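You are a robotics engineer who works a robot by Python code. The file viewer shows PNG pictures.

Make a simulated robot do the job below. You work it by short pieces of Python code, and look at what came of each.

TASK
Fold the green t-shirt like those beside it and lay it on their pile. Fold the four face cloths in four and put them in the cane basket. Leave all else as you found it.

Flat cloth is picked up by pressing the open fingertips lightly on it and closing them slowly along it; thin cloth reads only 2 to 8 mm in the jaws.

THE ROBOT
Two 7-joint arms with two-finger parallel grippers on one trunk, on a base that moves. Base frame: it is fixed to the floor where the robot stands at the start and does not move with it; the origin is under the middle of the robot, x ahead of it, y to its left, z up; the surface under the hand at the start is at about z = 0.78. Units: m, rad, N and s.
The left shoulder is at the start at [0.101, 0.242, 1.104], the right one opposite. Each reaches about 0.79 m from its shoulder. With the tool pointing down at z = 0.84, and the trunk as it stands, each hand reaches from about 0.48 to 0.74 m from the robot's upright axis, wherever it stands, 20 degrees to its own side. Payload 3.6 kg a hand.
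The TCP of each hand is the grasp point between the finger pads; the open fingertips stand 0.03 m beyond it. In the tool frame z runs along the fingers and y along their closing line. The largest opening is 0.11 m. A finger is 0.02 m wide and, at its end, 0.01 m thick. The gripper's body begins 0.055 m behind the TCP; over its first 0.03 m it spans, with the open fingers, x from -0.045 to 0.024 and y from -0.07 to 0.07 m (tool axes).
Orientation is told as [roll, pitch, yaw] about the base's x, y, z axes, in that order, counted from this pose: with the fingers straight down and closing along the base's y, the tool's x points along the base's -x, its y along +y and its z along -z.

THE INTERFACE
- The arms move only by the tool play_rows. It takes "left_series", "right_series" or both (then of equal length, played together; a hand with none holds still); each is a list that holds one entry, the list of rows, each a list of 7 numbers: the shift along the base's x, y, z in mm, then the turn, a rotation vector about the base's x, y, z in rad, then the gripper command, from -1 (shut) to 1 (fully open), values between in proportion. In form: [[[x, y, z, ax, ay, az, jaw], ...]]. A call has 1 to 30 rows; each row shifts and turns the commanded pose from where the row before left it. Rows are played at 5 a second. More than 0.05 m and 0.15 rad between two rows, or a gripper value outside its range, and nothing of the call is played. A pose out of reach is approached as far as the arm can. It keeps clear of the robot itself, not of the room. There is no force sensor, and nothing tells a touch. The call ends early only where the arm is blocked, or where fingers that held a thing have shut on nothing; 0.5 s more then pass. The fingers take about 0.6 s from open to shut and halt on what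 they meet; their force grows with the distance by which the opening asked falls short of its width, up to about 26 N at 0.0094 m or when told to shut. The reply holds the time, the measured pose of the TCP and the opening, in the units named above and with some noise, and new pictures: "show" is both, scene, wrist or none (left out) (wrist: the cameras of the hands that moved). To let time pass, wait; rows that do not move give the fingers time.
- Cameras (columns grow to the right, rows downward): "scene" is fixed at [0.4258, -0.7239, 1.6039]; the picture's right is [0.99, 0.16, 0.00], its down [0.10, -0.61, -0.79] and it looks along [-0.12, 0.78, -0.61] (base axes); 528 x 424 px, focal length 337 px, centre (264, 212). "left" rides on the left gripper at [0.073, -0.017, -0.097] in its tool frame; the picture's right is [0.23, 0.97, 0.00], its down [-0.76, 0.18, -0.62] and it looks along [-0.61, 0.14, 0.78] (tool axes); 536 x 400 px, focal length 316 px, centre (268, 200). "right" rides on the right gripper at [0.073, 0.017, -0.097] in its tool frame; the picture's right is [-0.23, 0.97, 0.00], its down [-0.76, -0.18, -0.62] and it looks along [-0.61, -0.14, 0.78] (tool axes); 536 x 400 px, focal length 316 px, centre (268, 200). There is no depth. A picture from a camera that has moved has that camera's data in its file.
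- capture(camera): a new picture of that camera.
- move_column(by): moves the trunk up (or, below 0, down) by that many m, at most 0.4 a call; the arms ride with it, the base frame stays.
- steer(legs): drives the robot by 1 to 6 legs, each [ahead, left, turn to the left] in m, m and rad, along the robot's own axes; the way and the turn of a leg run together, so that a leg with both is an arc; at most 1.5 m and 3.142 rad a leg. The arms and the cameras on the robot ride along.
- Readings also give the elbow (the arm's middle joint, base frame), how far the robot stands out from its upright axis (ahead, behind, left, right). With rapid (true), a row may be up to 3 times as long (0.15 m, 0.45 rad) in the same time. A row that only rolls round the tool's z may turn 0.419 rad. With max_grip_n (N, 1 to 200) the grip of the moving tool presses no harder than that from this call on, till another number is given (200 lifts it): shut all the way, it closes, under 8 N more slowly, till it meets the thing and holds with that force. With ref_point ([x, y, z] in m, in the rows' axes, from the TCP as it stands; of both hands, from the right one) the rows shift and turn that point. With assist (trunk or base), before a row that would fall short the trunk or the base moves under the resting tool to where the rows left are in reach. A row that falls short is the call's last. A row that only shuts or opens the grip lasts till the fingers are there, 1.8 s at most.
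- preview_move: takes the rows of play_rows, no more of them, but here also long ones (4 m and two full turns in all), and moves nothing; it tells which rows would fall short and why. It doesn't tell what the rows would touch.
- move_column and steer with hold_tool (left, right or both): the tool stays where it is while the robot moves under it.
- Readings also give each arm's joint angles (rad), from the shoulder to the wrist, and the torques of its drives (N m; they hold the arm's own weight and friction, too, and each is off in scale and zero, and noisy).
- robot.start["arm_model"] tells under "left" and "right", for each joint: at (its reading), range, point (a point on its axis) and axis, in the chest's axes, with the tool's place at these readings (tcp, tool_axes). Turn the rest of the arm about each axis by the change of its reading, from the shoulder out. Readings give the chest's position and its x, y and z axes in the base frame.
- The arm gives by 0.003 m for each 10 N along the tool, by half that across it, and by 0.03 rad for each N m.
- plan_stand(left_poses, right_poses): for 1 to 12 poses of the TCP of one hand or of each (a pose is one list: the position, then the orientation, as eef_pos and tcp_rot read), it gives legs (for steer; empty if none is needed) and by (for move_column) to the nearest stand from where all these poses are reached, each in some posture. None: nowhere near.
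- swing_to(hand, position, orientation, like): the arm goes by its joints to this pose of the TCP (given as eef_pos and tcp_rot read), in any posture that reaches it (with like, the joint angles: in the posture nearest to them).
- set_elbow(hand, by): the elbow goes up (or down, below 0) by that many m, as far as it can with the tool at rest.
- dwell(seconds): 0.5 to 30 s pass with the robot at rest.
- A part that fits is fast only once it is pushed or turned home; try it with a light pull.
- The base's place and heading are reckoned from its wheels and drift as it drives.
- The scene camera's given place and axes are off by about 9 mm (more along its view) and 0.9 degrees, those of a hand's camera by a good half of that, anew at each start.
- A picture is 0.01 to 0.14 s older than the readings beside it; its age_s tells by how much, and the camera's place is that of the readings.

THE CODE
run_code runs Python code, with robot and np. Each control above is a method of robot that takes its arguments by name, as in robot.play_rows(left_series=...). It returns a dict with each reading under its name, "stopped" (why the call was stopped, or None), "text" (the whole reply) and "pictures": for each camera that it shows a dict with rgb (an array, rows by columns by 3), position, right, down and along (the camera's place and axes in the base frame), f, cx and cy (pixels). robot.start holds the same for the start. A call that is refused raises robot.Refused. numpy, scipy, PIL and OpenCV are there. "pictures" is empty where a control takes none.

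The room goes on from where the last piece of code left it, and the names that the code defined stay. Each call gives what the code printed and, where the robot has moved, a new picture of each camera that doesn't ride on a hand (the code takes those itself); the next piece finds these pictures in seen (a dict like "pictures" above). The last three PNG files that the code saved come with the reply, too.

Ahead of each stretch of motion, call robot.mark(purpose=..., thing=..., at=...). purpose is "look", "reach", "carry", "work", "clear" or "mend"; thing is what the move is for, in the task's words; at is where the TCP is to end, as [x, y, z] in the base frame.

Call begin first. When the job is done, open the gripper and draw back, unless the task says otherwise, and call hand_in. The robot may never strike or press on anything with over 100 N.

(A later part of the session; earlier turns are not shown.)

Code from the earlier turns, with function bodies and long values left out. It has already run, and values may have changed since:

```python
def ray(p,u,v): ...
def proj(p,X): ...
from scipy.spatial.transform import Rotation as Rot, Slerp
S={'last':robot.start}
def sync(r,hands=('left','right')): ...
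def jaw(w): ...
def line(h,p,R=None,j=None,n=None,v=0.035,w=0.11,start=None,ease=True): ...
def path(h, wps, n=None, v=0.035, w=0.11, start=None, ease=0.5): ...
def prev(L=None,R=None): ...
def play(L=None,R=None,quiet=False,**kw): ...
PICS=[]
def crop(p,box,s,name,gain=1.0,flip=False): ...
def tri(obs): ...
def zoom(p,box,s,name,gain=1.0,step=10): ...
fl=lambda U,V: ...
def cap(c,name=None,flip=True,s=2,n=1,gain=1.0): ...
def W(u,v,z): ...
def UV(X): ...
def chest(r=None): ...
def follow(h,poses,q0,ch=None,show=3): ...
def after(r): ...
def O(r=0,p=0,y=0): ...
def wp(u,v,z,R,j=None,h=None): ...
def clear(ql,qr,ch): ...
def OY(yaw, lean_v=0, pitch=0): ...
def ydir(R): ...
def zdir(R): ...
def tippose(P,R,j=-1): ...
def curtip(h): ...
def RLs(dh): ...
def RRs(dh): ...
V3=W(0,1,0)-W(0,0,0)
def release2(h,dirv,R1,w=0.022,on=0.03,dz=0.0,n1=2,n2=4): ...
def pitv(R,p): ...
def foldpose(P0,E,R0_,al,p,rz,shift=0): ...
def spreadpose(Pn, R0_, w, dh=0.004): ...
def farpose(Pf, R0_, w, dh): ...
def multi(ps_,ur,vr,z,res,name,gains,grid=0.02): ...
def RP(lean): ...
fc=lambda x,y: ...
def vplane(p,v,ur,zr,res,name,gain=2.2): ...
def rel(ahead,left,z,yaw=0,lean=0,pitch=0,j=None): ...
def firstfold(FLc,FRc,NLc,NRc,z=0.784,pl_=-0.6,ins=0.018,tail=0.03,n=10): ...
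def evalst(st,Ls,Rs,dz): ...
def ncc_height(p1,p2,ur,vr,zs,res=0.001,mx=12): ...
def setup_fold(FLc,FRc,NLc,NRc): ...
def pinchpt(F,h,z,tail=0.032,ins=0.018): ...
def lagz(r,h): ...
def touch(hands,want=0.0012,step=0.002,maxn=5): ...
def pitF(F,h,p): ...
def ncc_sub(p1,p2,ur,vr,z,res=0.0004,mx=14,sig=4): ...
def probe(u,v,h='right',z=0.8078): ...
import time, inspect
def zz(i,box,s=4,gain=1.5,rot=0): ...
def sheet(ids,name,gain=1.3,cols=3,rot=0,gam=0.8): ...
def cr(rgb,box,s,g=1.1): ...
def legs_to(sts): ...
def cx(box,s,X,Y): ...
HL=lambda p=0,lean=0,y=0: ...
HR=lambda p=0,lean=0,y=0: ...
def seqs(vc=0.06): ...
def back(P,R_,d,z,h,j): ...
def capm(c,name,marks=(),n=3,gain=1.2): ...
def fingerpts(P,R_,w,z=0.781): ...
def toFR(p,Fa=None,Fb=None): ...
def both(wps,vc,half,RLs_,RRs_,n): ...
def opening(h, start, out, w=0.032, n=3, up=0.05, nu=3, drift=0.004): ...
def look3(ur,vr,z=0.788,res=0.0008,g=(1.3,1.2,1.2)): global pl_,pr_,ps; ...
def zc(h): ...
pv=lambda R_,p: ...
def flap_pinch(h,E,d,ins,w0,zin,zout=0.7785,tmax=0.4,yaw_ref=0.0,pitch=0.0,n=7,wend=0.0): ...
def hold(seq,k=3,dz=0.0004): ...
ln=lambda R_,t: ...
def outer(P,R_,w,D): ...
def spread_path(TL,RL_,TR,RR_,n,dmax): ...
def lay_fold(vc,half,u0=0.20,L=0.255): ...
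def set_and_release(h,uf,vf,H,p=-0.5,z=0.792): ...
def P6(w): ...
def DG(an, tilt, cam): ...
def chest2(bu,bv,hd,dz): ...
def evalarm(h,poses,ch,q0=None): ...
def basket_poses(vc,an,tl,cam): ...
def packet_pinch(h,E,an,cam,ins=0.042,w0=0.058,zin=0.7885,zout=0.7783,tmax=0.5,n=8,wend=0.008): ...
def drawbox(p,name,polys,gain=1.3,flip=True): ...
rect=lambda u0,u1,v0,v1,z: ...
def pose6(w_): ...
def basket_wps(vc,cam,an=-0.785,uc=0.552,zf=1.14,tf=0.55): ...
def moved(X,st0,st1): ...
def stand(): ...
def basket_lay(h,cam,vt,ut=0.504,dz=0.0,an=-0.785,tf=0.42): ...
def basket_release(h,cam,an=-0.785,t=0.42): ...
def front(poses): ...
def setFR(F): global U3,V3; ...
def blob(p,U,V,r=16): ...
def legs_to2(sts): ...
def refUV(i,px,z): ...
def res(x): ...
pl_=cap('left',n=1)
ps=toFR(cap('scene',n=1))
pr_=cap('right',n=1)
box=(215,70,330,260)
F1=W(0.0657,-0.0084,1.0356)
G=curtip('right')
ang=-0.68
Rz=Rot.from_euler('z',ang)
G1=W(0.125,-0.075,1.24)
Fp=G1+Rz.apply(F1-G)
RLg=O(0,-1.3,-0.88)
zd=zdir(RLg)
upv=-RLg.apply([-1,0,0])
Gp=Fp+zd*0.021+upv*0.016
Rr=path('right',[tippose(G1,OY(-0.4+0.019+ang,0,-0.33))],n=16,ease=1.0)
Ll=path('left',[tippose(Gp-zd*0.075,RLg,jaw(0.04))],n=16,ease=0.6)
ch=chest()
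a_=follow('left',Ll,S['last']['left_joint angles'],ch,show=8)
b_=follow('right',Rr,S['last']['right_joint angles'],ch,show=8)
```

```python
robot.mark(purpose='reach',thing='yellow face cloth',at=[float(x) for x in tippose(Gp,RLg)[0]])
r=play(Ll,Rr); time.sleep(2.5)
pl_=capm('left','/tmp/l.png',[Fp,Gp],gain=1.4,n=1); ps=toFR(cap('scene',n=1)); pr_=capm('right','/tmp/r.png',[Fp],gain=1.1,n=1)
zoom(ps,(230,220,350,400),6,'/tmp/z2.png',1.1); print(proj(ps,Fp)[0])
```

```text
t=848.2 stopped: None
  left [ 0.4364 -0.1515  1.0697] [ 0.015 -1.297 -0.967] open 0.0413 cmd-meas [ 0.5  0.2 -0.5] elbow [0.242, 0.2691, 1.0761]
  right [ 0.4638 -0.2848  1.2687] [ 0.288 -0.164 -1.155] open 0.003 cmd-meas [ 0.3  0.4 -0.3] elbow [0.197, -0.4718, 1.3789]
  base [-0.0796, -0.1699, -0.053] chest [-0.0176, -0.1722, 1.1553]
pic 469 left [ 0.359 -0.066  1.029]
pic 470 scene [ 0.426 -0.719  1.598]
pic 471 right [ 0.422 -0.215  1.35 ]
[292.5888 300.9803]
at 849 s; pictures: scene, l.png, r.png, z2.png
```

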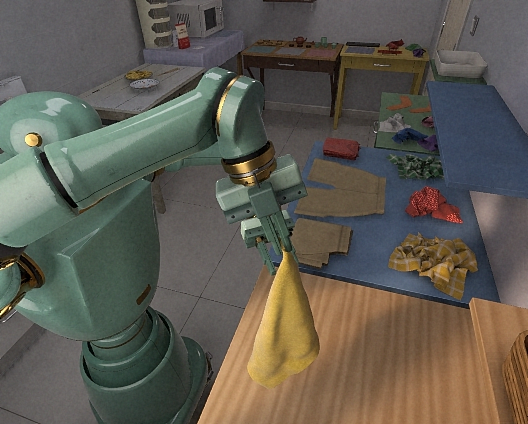

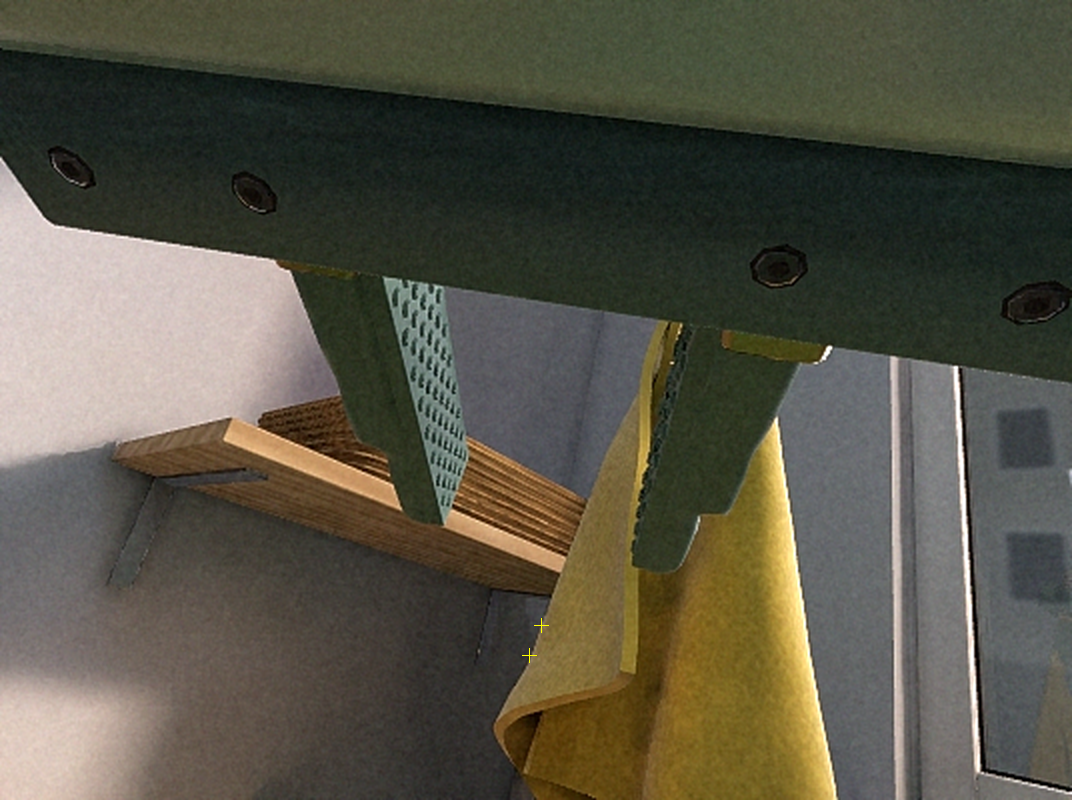

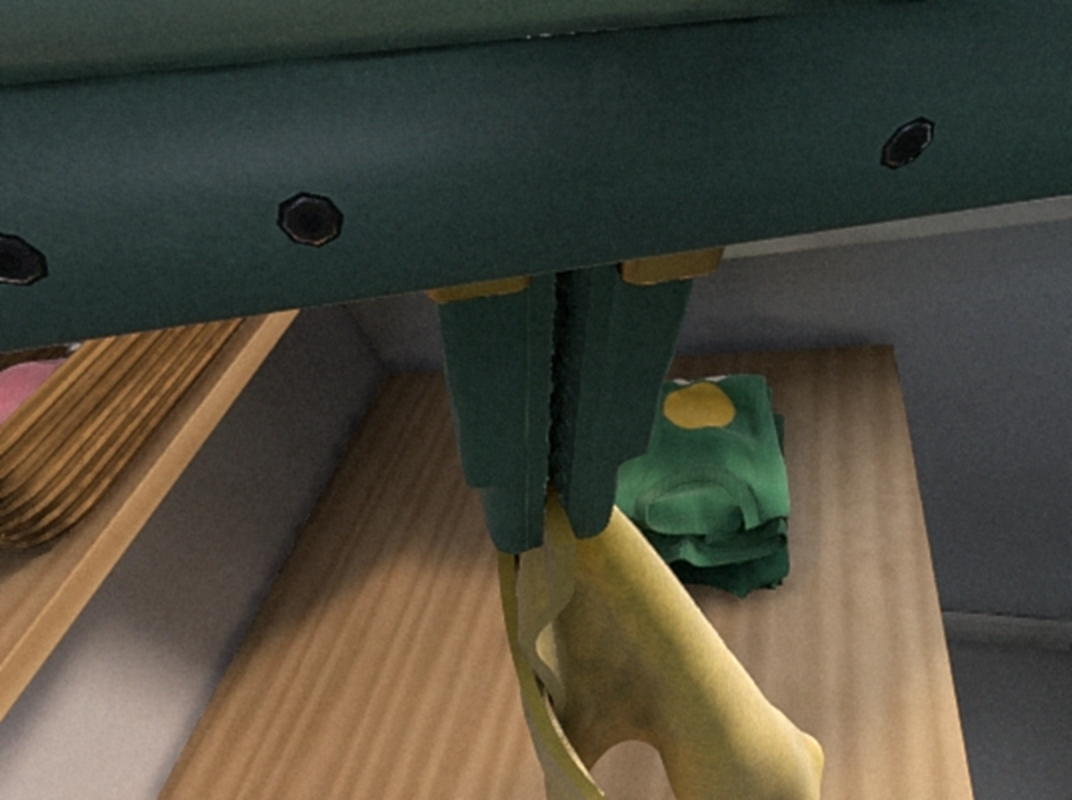

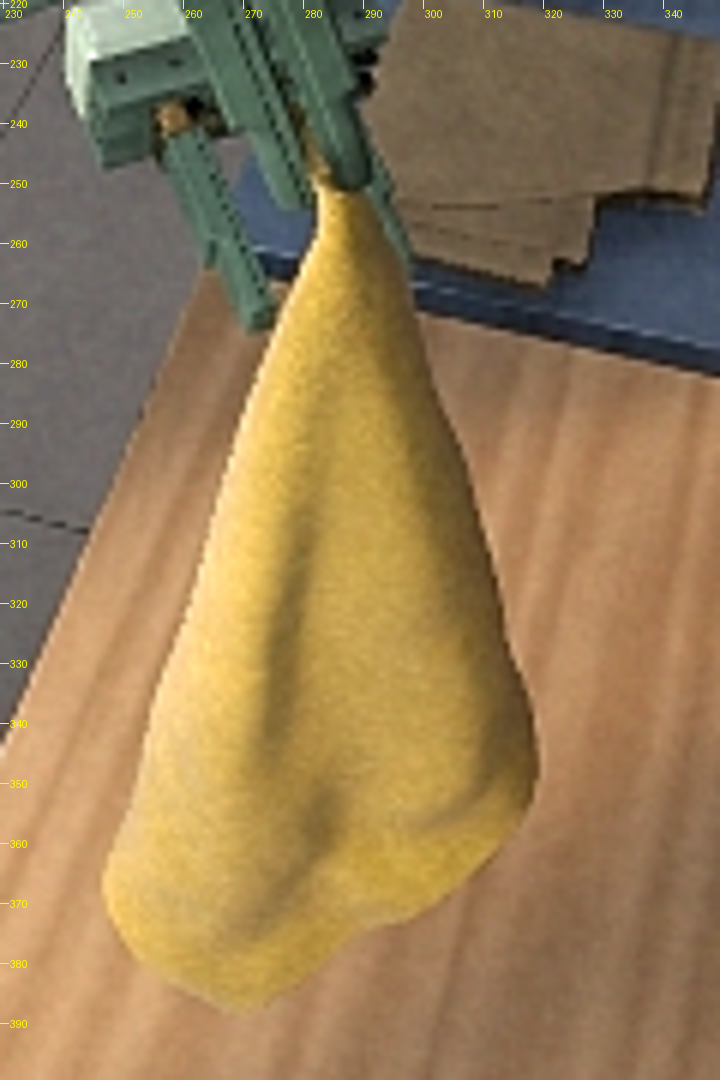

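```python
time.sleep(1); pl1=cap('left',n=1); pr_=cap('right',n=1); crop(pl1,(170,0,320,170),6,'/tmp/z1.png',1.4,True)
G=curtip('right'); o=pl1['position']; dd=ray(pl1,*fl(628,675)); dd/=np.linalg.norm(dd)
for t in np.arange(0.15,0.22,0.01):
    Y=o+t*dd; q=proj(pr_,Y)[0]; print(round(t,2),UV(Y).round(3),np.linalg.norm(Y-G).round(3),((536-q[0])*2).round(),((400-q[1])*2).round(),proj(ps,Y)[0].round())
```

```text
pic 472 left [ 0.359 -0.066  1.029]
pic 473 right [ 0.422 -0.215  1.35 ]
0.15 [0.082 0.013 1.031] 0.23 780.0 1094.0 [273. 290.]
0.16 [0.088 0.005 1.032] 0.226 762.0 1052.0 [275. 293.]
0.17 [ 0.094 -0.003  1.032] 0.222 746.0 1014.0 [276. 297.]
0.18 [ 0.099 -0.012  1.032] 0.219 731.0 977.0 [278. 301.]
0.19 [ 0.105 -0.02   1.032] 0.216 717.0 943.0 [280. 305.]
0.2 [ 0.111 -0.028  1.032] 0.214 704.0 911.0 [282. 309.]
0.21 [ 0.117 -0.036  1.032] 0.211 691.0 881.0 [284. 313.]
0.22 [ 0.123 -0.044  1.033] 0.21 679.0 853.0 [285. 317.]
at 849 s; pictures: z1.png
```

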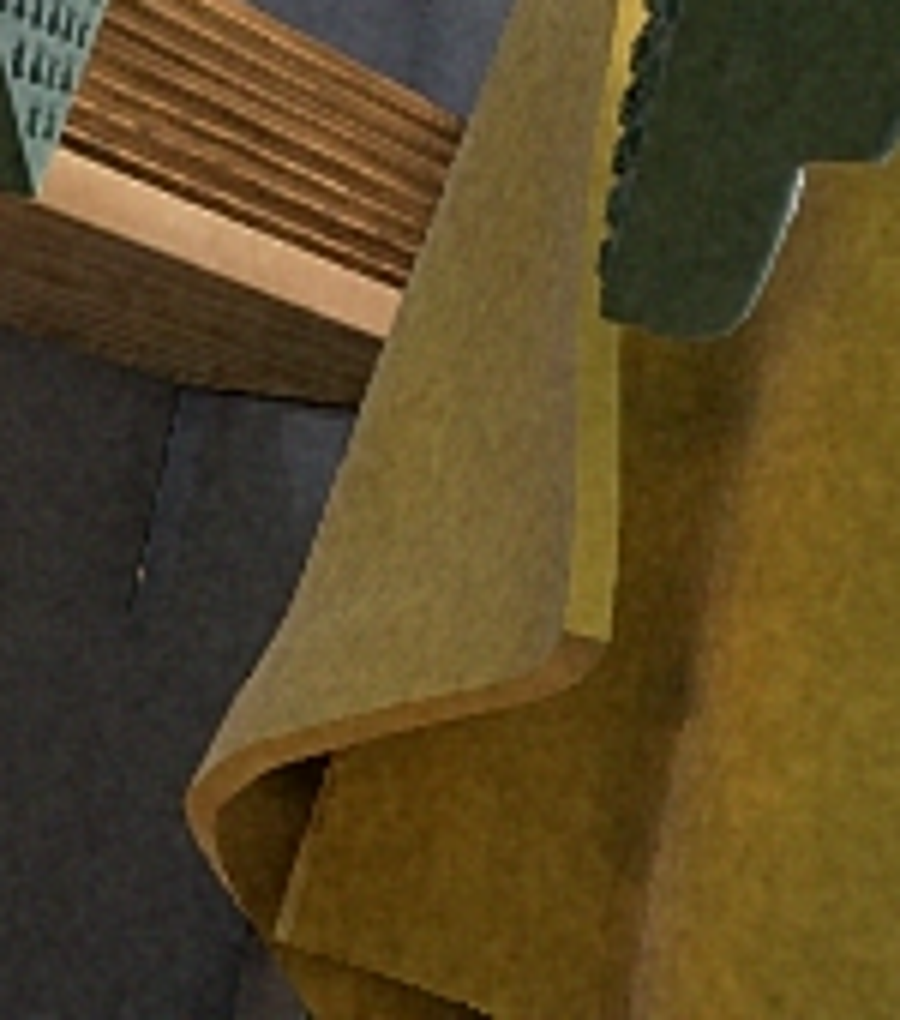

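```python
sync(S['last'])
Fp=o+0.175*dd; RLg=O(0,-1.3,-0.72); zd=zdir(RLg); upv=-RLg.apply([-1,0,0]); Gp=Fp+zd*0.021+upv*0.016
Ll=path('left',[tippose(Gp-zd*0.045,RLg,jaw(0.036))],n=5,ease=0.6)
r=prev(Ll+line('left',tippose(Gp,RLg)[0],RLg,n=3,start=Ll[-1]),None)
ch=chest(); a_=follow('left',Ll,S['last']['left_joint angles'],ch,show=8); print(clear(a_[-1][0],S['last']['right_joint angles'],ch))
if 'every row' in r['text']:
    r=play(Ll,None,quiet=True)
    pl_=capm('left','/tmp/l.png',[Fp,Gp],gain=1.4,n=1)
```

```text
every row is in reach
0 [ 0.43 -0.16  1.07] err 0.000 marg 0.30 j4 [ 1.34  0.81 -1.22  2.22  0.8  -0.77  0.98] [0.24 0.26 1.07]
4 [ 0.42 -0.18  1.06] err 0.000 marg 0.22 j4 [ 1.2   0.65 -1.14  2.29  0.65 -1.13  1.22] [0.26 0.22 1.03]
(np.float64(0.1671564097087824), np.float64(0.12127030411401188))
pic 474 left [ 0.327 -0.11   1.021]
at 851 s; pictures: scene, l.png
```

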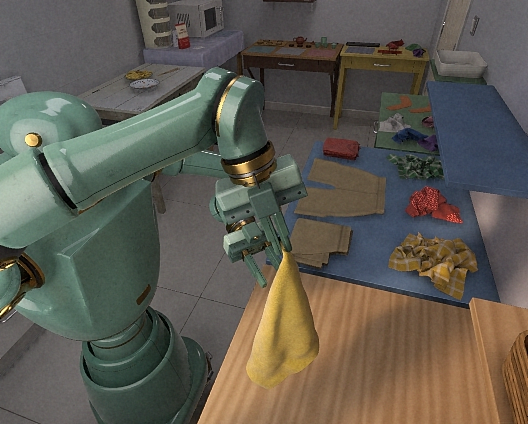

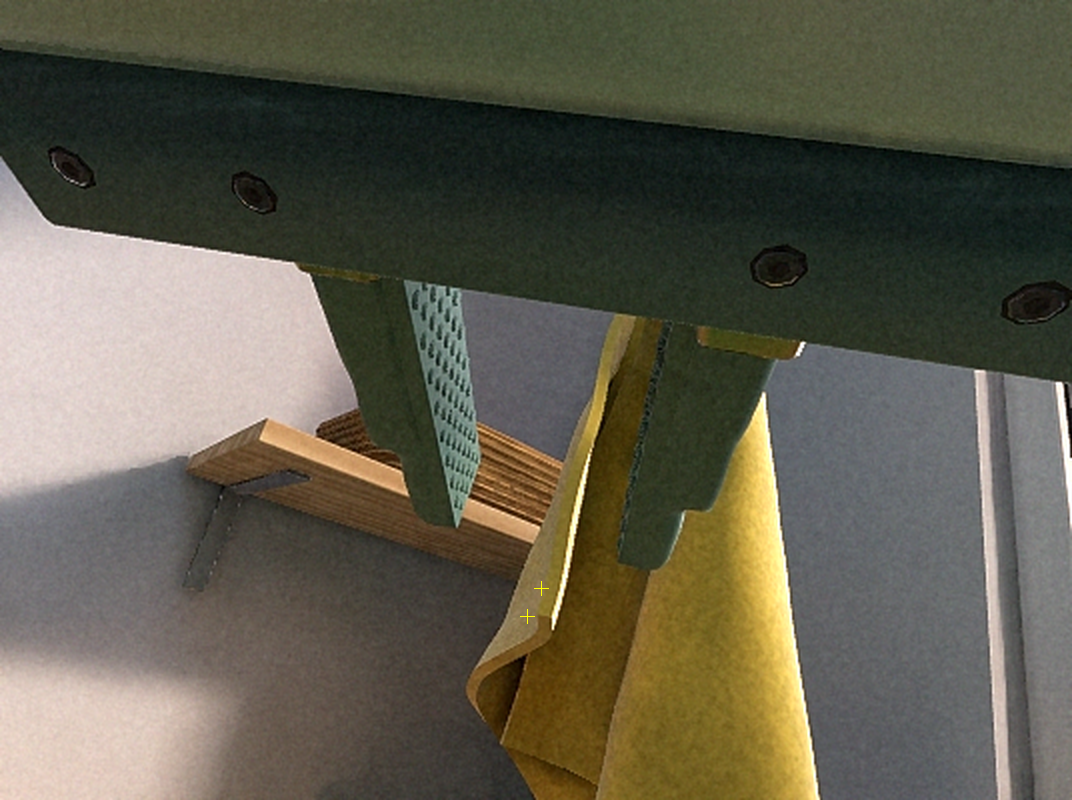

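```python
X,e_=tri([(pl1,*cx((170,0,320,170),6,587,637)),(pl_,*fl(545,616))]); print('F',UV(X).round(4),e_,((X-Fp)@zd).round(4),((X-Fp)@upv).round(4),((X-Fp)@ydir(RLg)).round(4),np.linalg.norm(X-G))
if np.linalg.norm(X-Fp)<0.025:
    sync(S['last']); Fp=X; Gp=Fp+zd*0.022+upv*0.016+ydir(RLg)*0.001
    Ll=line('left',tippose(Gp,RLg)[0],RLg,jaw(0.028),n=5)
    r=prev(Ll,None)
    if 'every row' in r['text']:
        r=play(Ll,None,quiet=True)
        pl_=capm('left','/tmp/l.png',[Fp,Gp],gain=1.4,n=2)
```

```text
F [ 0.1048 -0.0191  1.0334] [array([-0.4,  1.2]), array([ 0.5, -1.2])] 0.013 0.0052 -0.0032 0.2150323132975564
every row is in reach
pic 475 left [ 0.366 -0.154  1.009]
at 853 s; pictures: scene, l.png
```

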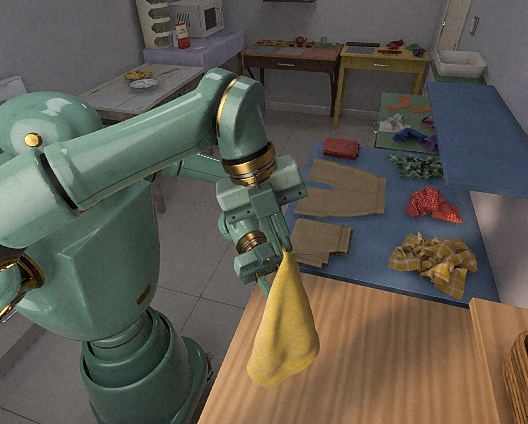

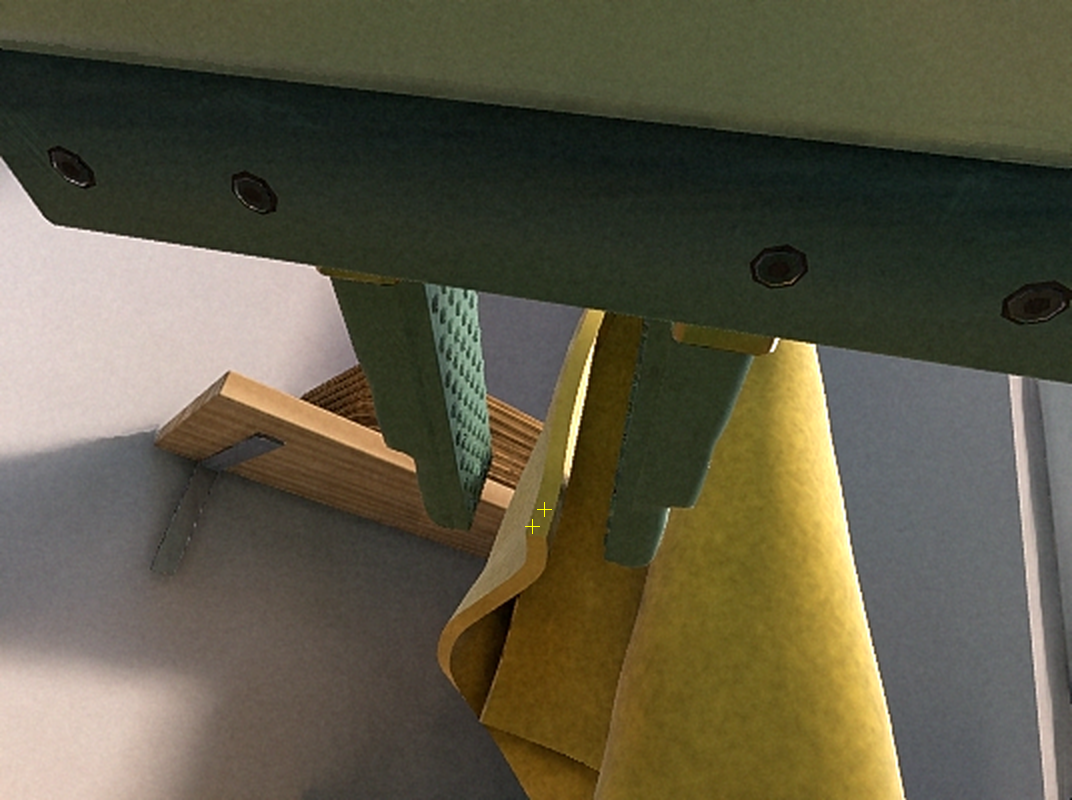

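```python
X,e_=tri([(pl1,*cx((170,0,320,170),6,587,637)),(PICS[474],*fl(545,616)),(pl_,*fl(537,539))]); T=curtip('left'); print(e_,((T-X)@zd).round(4),((T-X)@upv).round(4),((T-X)@ydir(RLg)).round(4))
adv=float(np.clip(0.021-(T-X)@zd,0,0.007))
p,R_,j=Ll[-1]
Lc=hold([(p+(zd*adv-upv*0.001)*min(1,i/2),R_,jaw(0.028*(1-i/3))) for i in (1,2,3)],4,0.0003)
r=play(Lc,None,max_grip_n=12)
pl_=capm('left','/tmp/l.png',gain=1.4,n=2)
sync(S['last']); print(np.linalg.norm(curtip('left')-curtip('right')))
Ll,Rr=spread_path(W(0.09,0.04,1.12),HL(-0.25),W(0.09,-0.18,1.12),HR(-0.25),24,0.006)
rp=prev(Ll,Rr)
ch=chest(); a_=follow('left',Ll,S['last']['left_joint angles'],ch,show=0); b_=follow('right',Rr,S['last']['right_joint angles'],ch,show=0)
print(np.round([clear(x[0],y[0],ch)[0] for x,y in zip(a_,b_)],2), np.round([UV(y[2]) for y in b_][::4],2))
```

```text
[array([0.7, 0.7]), array([-0.8, -2.7]), array([0.4, 2.8])] 0.0174 0.015 0.0016
t=855.1 stopped: None
  left [ 0.4582 -0.2269  1.0493] [ 0.011 -1.302 -0.8  ] open 0.0031 cmd-meas [-0.  -0.1  0.9] elbow [0.281, 0.18, 1.0297]
  right [ 0.4645 -0.2852  1.2683] [ 0.288 -0.155 -1.155] open 0.003 cmd-meas [-0.5 -0.3  0.8] elbow [0.198, -0.473, 1.378]
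  base [-0.0796, -0.1699, -0.053] chest [-0.0174, -0.1724, 1.1552]
pic 476 left [ 0.368 -0.156  1.008]
0.20227707955523616
every row is in reach
[0.15 0.15 0.15 0.14 0.14 0.14 0.14 0.14 0.14 0.15 0.14 0.13 0.12 0.12 0.12 0.11 0.11 0.11 0.11 0.12 0.11 0.11 0.1  0.1 ] [[-0.11 -0.29  1.35]
 [-0.1  -0.32  1.32]
 [-0.1  -0.35  1.3 ]
 [-0.1  -0.38  1.28]
 [-0.1  -0.4   1.26]
 [-0.11 -0.41  1.25]]
at 855 s; pictures: scene, l.png
```

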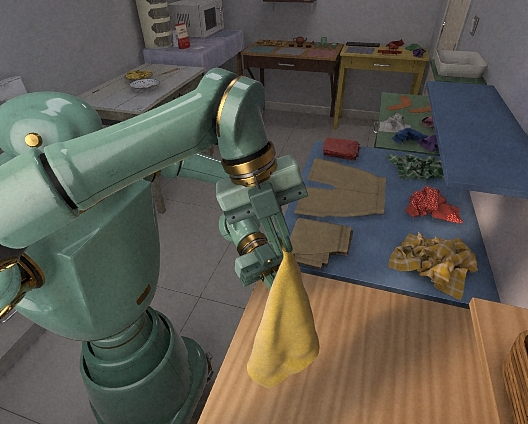

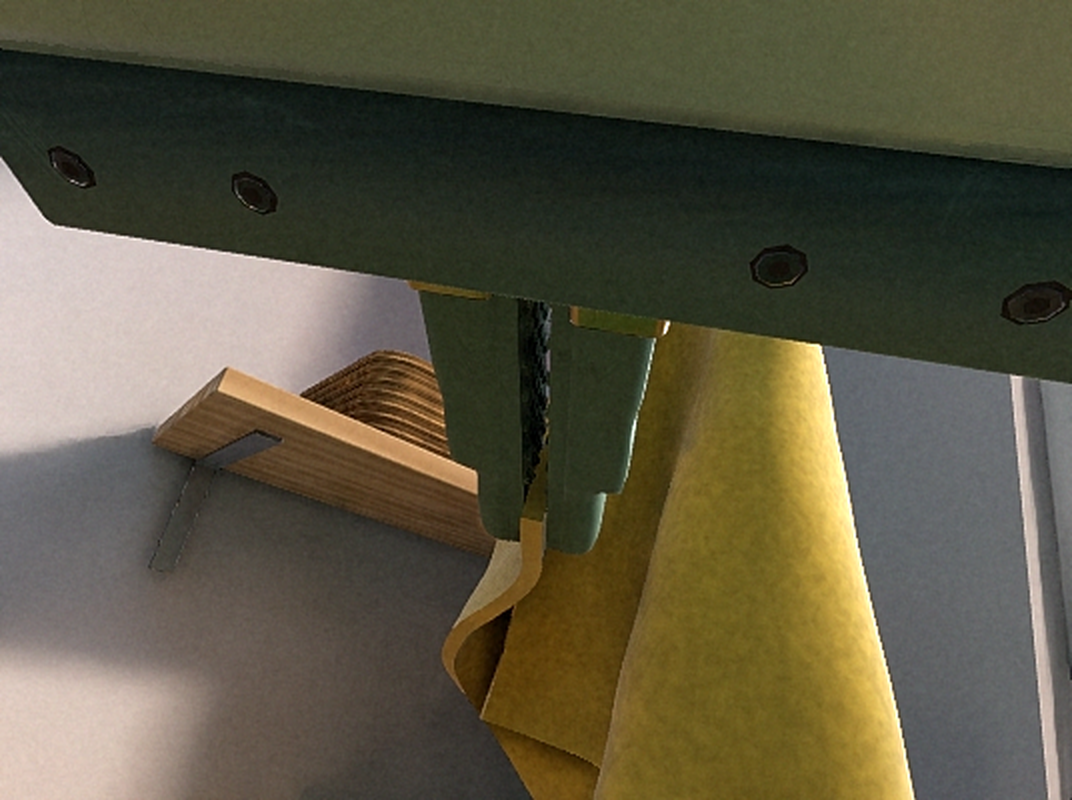

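```python
print(S['last']['clock'],S['last']['left_opening'],S['last']['right_opening'],stand())
robot.mark(purpose='work',thing='yellow face cloth',at=[float(x) for x in Rr[-1][0]])
r=play(Ll,Rr); time.sleep(1)
pl_=capm('left','/tmp/l.png',gain=1.2,n=2); pr_=capm('right','/tmp/r.png',gain=1.1,n=2); ps=toFR(capm('scene','/tmp/s.png',n=2))
```

```text
855.1 0.0031 0.003 (np.float64(-0.43523935750619036), np.float64(8.666402263860992e-05), 0.01899060576979158)
t=860.3 stopped: None
  left [ 0.4395 -0.1678  1.1497] [ 0.251  0.002 -1.644] open 0.0031 cmd-meas [ 0.2  0.5 -0.6] elbow [0.2951, 0.1039, 1.2861]
  right [ 0.4235 -0.3867  1.1492] [-0.248 -0.005  1.497] open 0.003 cmd-meas [ 0.4 -0.1 -0.1] elbow [0.2249, -0.6061, 1.2259]
  base [-0.0796, -0.1699, -0.053] chest [-0.0175, -0.1726, 1.1553]
pic 477 left [ 0.406 -0.095  1.242]
pic 478 right [ 0.379 -0.45   1.234]
pic 479 scene [ 0.426 -0.719  1.598]
at 861 s; pictures: scene, l.png, r.png, s.png
```

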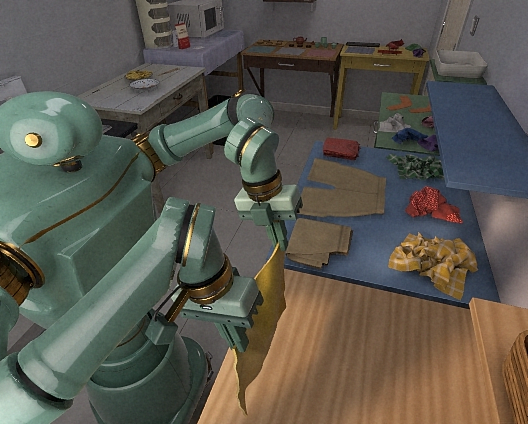

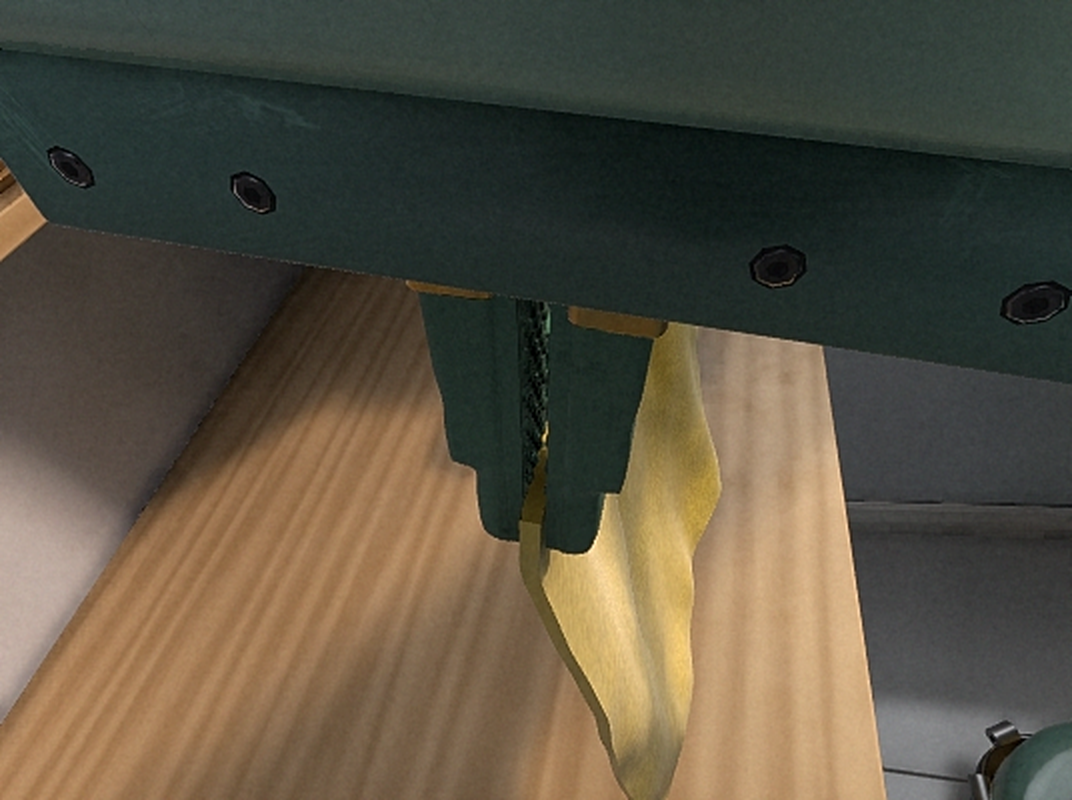

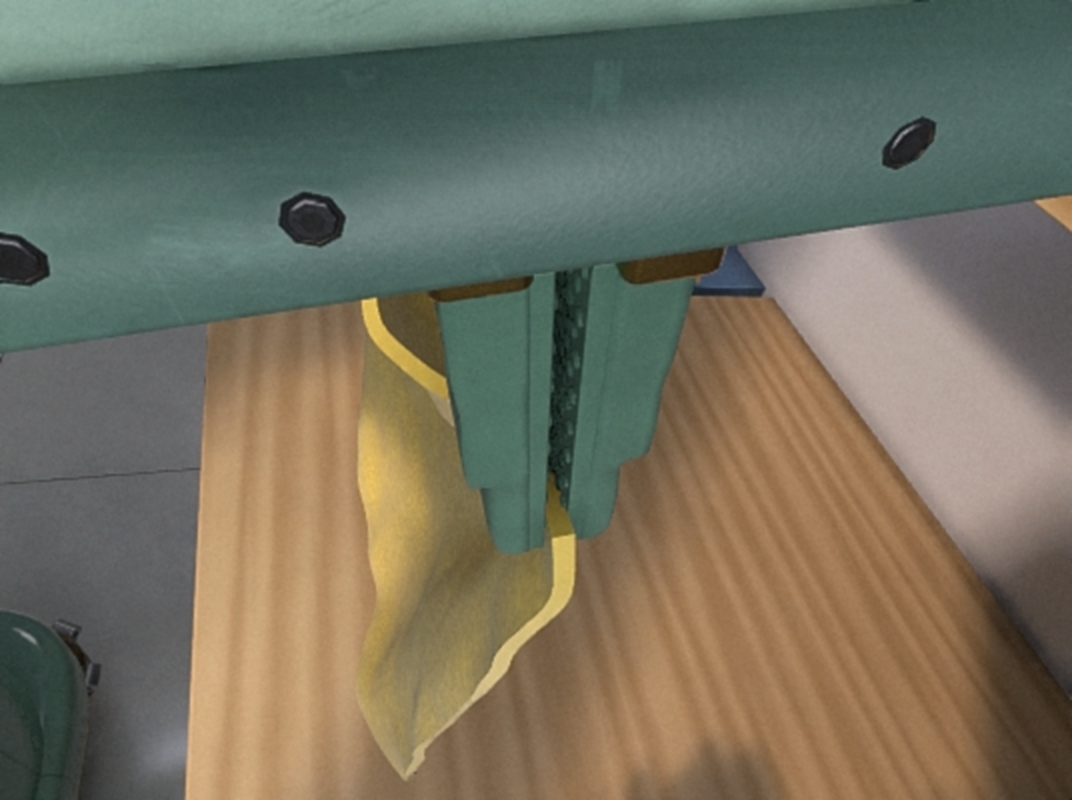

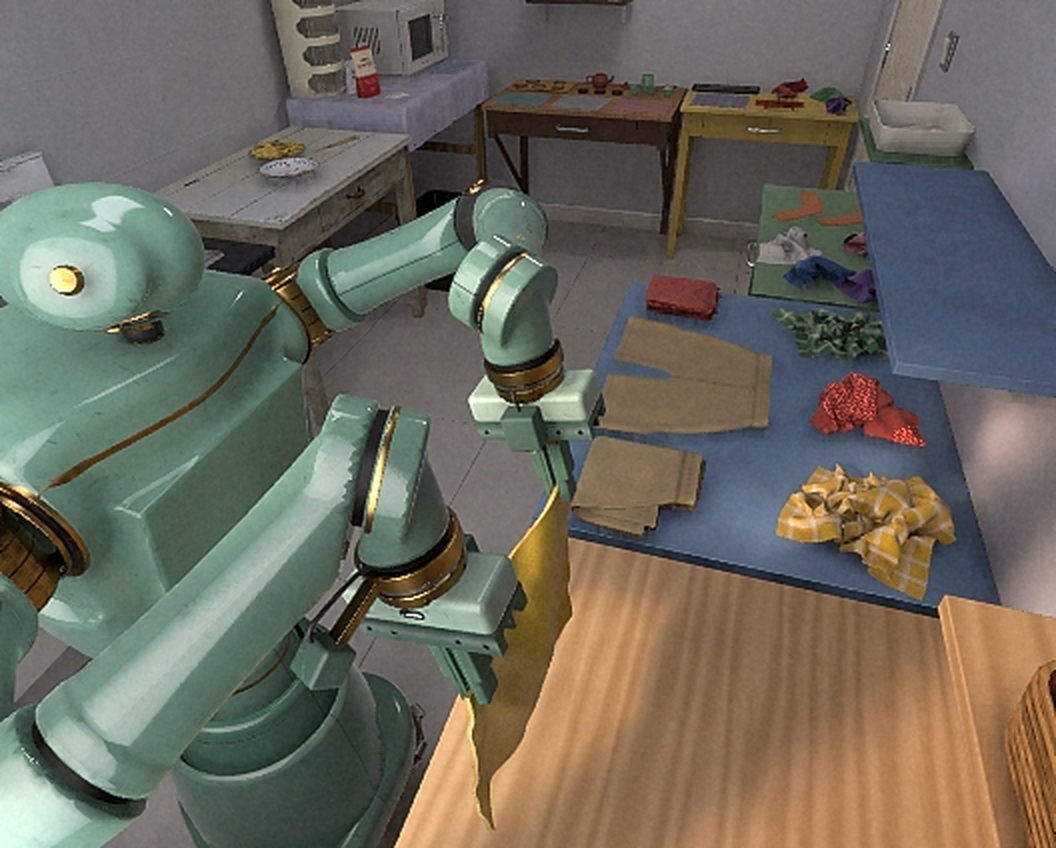

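```python
robot.mark(purpose='carry',thing='yellow face cloth',at=[float(x) for x in W(0.23,-0.15,1.15)])
r=robot.steer(legs=legs_to2([(-0.295,0.04,0.0)])); S['last']=r; after(r); print(stand())
for h in ('left','right'): print(h,UV(curtip(h)))
time.sleep(1)
pl_=capm('left','/tmp/l.png',gain=1.2,n=1); pr_=capm('right','/tmp/r.png',gain=1.1,n=1); ps=toFR(capm('scene','/tmp/s.png',n=1))
print(proj(ps,curtip('left'))[0]*2,proj(ps,curtip('right'))[0]*2)
Ll,Rr=lay_fold(-0.055,0.118,u0=0.185,L=0.252)
r=prev(Ll,Rr)
```

```text
t=863.9 stopped: None
  left [ 0.5806 -0.1477  1.1497] [ 0.253  0.002 -1.663] open 0.0031 cmd-meas [0. 0. 0.] elbow [0.442, 0.1271, 1.2859]
  right [ 0.5602 -0.3662  1.1496] [-0.25  -0.007  1.477] open 0.003 cmd-meas [0. 0. 0.] elbow [0.3579, -0.5821, 1.2262]
  base [0.0602, -0.1316, -0.07] chest [0.1235, -0.1434, 1.1556]
(np.float64(-0.2985563273064361), np.float64(0.04834305484720269), 0.0019906057697915702)
left [0.2292 0.0696 1.1207]
right [ 0.2244 -0.1496  1.1205]
pic 480 left [ 0.549 -0.074  1.242]
pic 481 right [ 0.515 -0.428  1.234]
pic 482 scene [ 0.426 -0.719  1.598]
[708.2979 510.7769] [673.8823 716.9818]
every row is in reach
at 866 s; pictures: scene, l.png, r.png, s.png
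```

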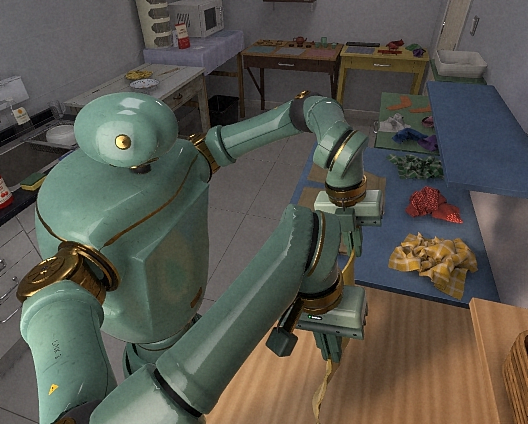

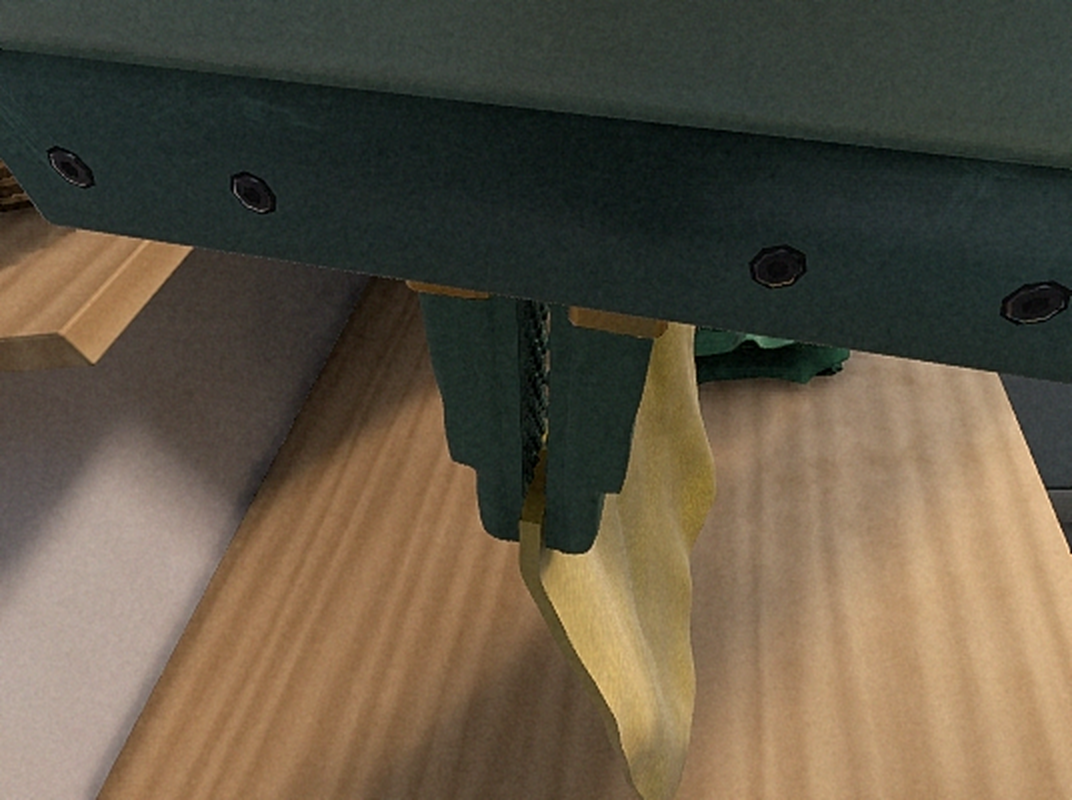

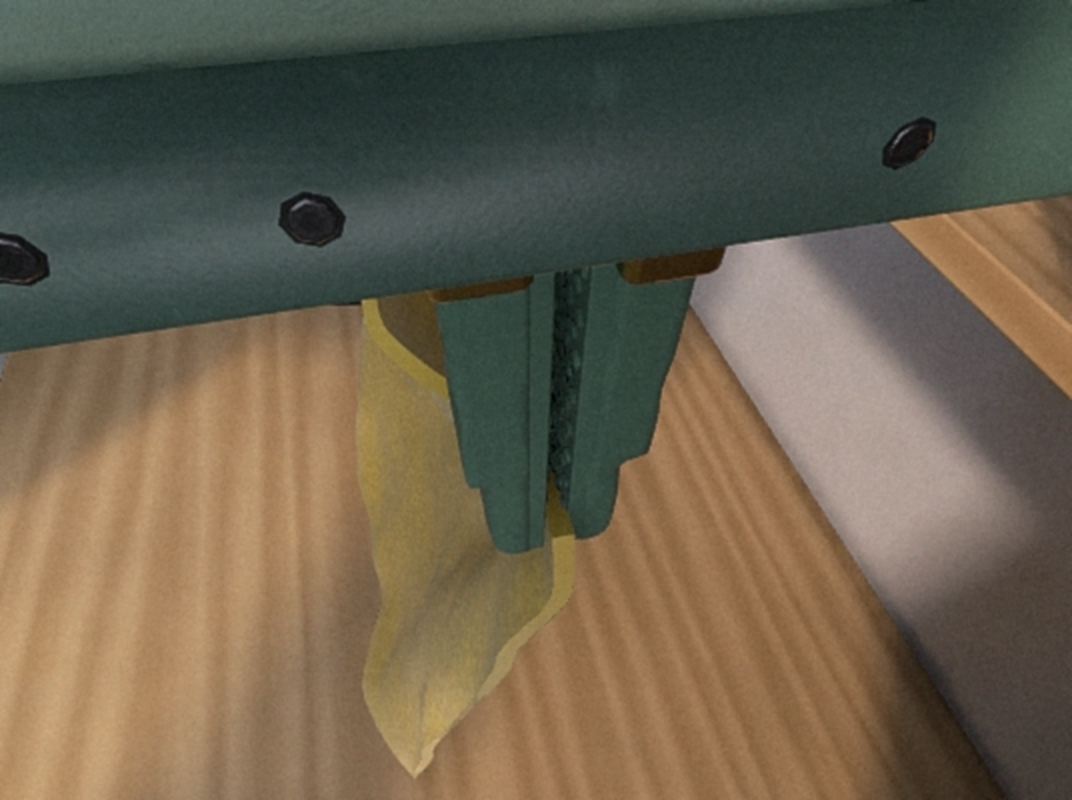

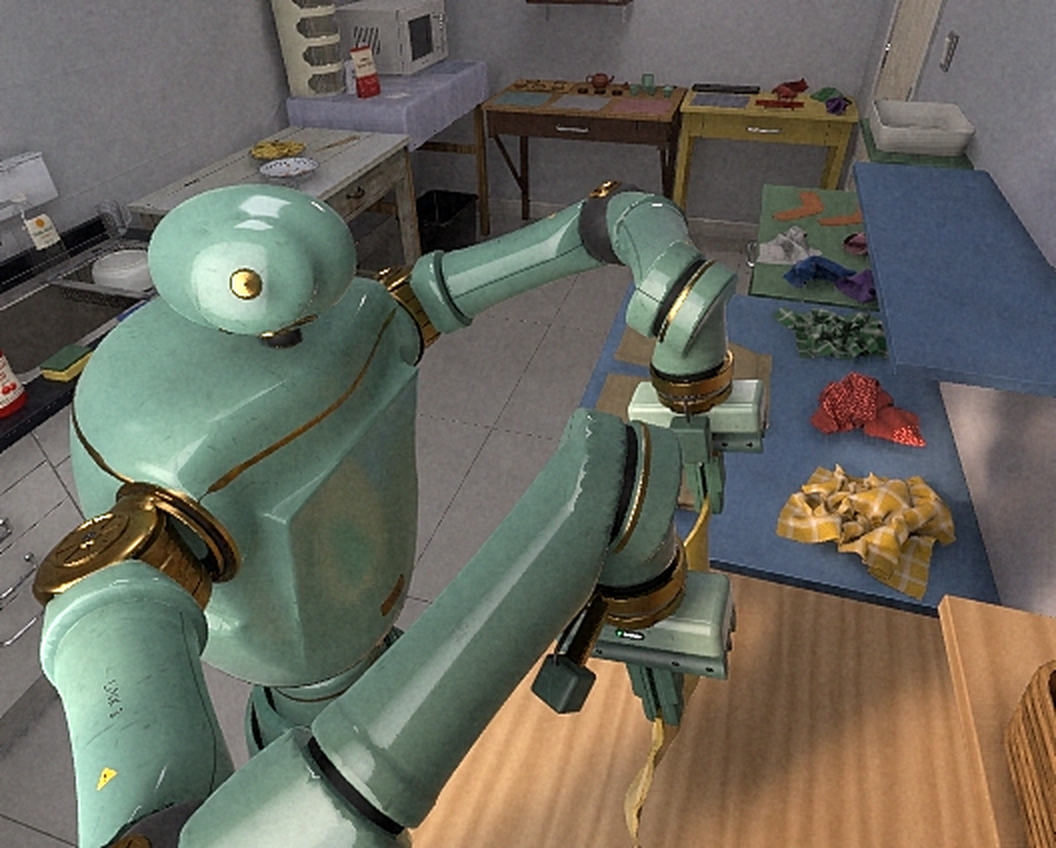

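```python
s479=toFR(PICS[479])
X,e_=tri([(PICS[478],*fl(408,778)),(s479,493/2,828/2)]); print(UV(X).round(3),e_)
X,e_=tri([(PICS[477],*fl(645,805)),(s479,571/2,610/2)]); print(UV(X).round(3),e_)
crop(PICS[481],(280,0,380,130),8,'/tmp/z1.png',1.2,True); zoom(PICS[479],(220,230,300,424),6,'/tmp/z2.png',1.2)
```

```text
[ 0.083 -0.181  0.886] [array([-0.9,  2.4]), array([-0.8,  0.9])]
[0.093 0.066 0.912] [array([ 6.3, -0.8]), array([-2.3,  0.2])]
at 866 s; pictures: z1.png, z2.png
```

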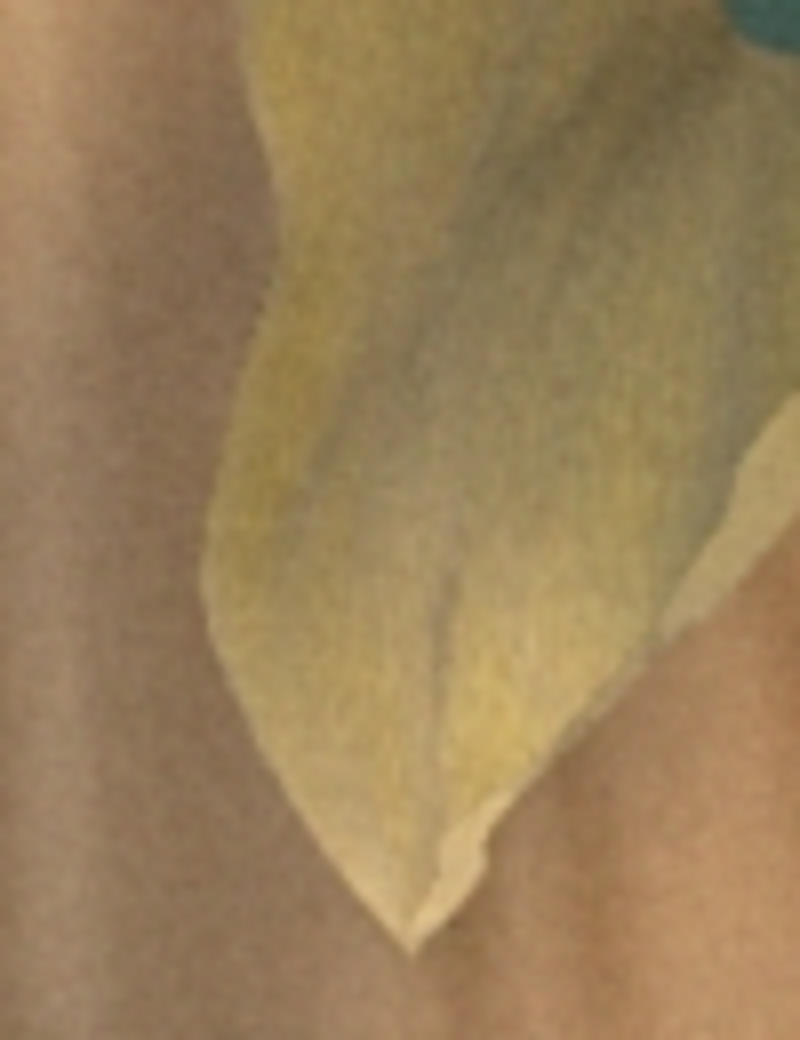

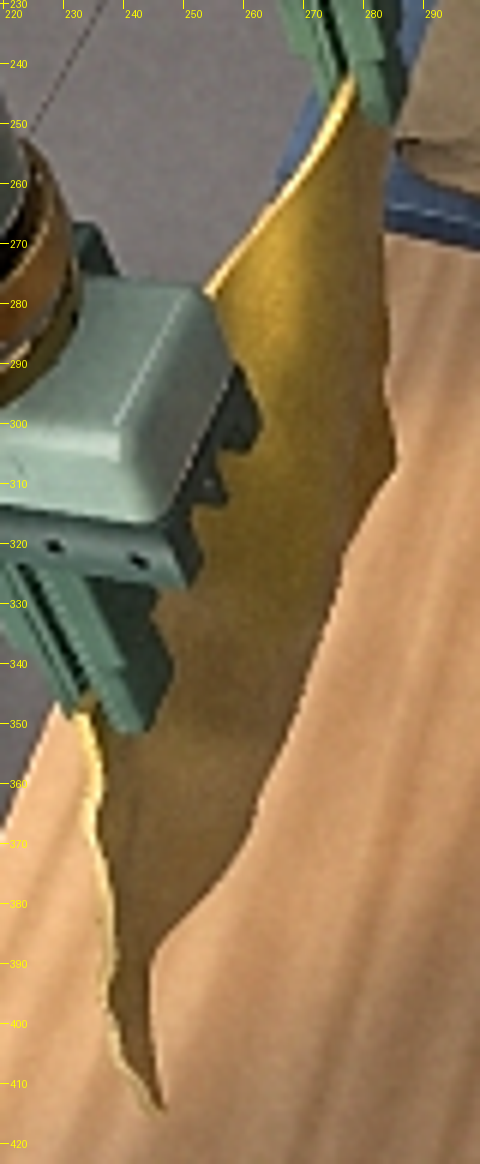

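```python
sync(S['last'])
def lay_fold2(vc,half,L=0.24):
    z0=0.7785
    wps=[(0.135,z0+L+0.025,-0.25),(0.165,z0+L-0.004,-0.22),(0.225,z0+L-0.035,-0.2),(0.30,z0+L-0.098,-0.17),(0.36,z0+L-0.163,-0.2)]
    back=[(0.315,0.858,-0.2),(0.265,0.848,-0.25),(0.235,0.825,-0.3)]
    out=[]
    for h,H,sg in (('left',HL,1),('right',HR,-1)):
        s=path(h,[wp(u,vc+sg*half,z,H(p),-1) for u,z,p in wps],n=20,ease=0.4)
        s+=path(h,[wp(u,vc+sg*half,z,H(p),-1) for u,z,p in back],n=8,ease=0.4,start=s[-1])
        out.append(s)
    return out
Ll,Rr=lay_fold2(-0.055,0.116)
r=prev(Ll,Rr)
if 'every row' in r['text']:
    robot.mark(purpose='work',thing='yellow face cloth',at=[float(x) for x in Rr[-1][0]])
    r=play(Ll[:20],Rr[:20])
    look3((0.10,0.42),(-0.26,0.14),z=0.782,g=(1.2,1.1,1.1))
```

```text
every row is in reach
t=870.1 stopped: None
  left [ 0.7119 -0.1654  0.8847] [ 0.197  0.    -1.646] open 0.0031 cmd-meas [ 0.1 -0.5  0.2] elbow [0.464, 0.0332, 1.11]
  right [ 0.696  -0.3977  0.8845] [-0.197  0.002  1.499] open 0.003 cmd-meas [-0.7  0.4  0.4] elbow [0.396, -0.518, 1.0682]
  base [0.0602, -0.1316, -0.07] chest [0.1235, -0.1434, 1.1562]
pic 483 left [ 0.684 -0.093  0.979]
pic 484 right [ 0.656 -0.461  0.972]
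pic 485 scene [ 0.426 -0.719  1.598]
at 871 s; pictures: scene, l.png, r.png, z1.png
```

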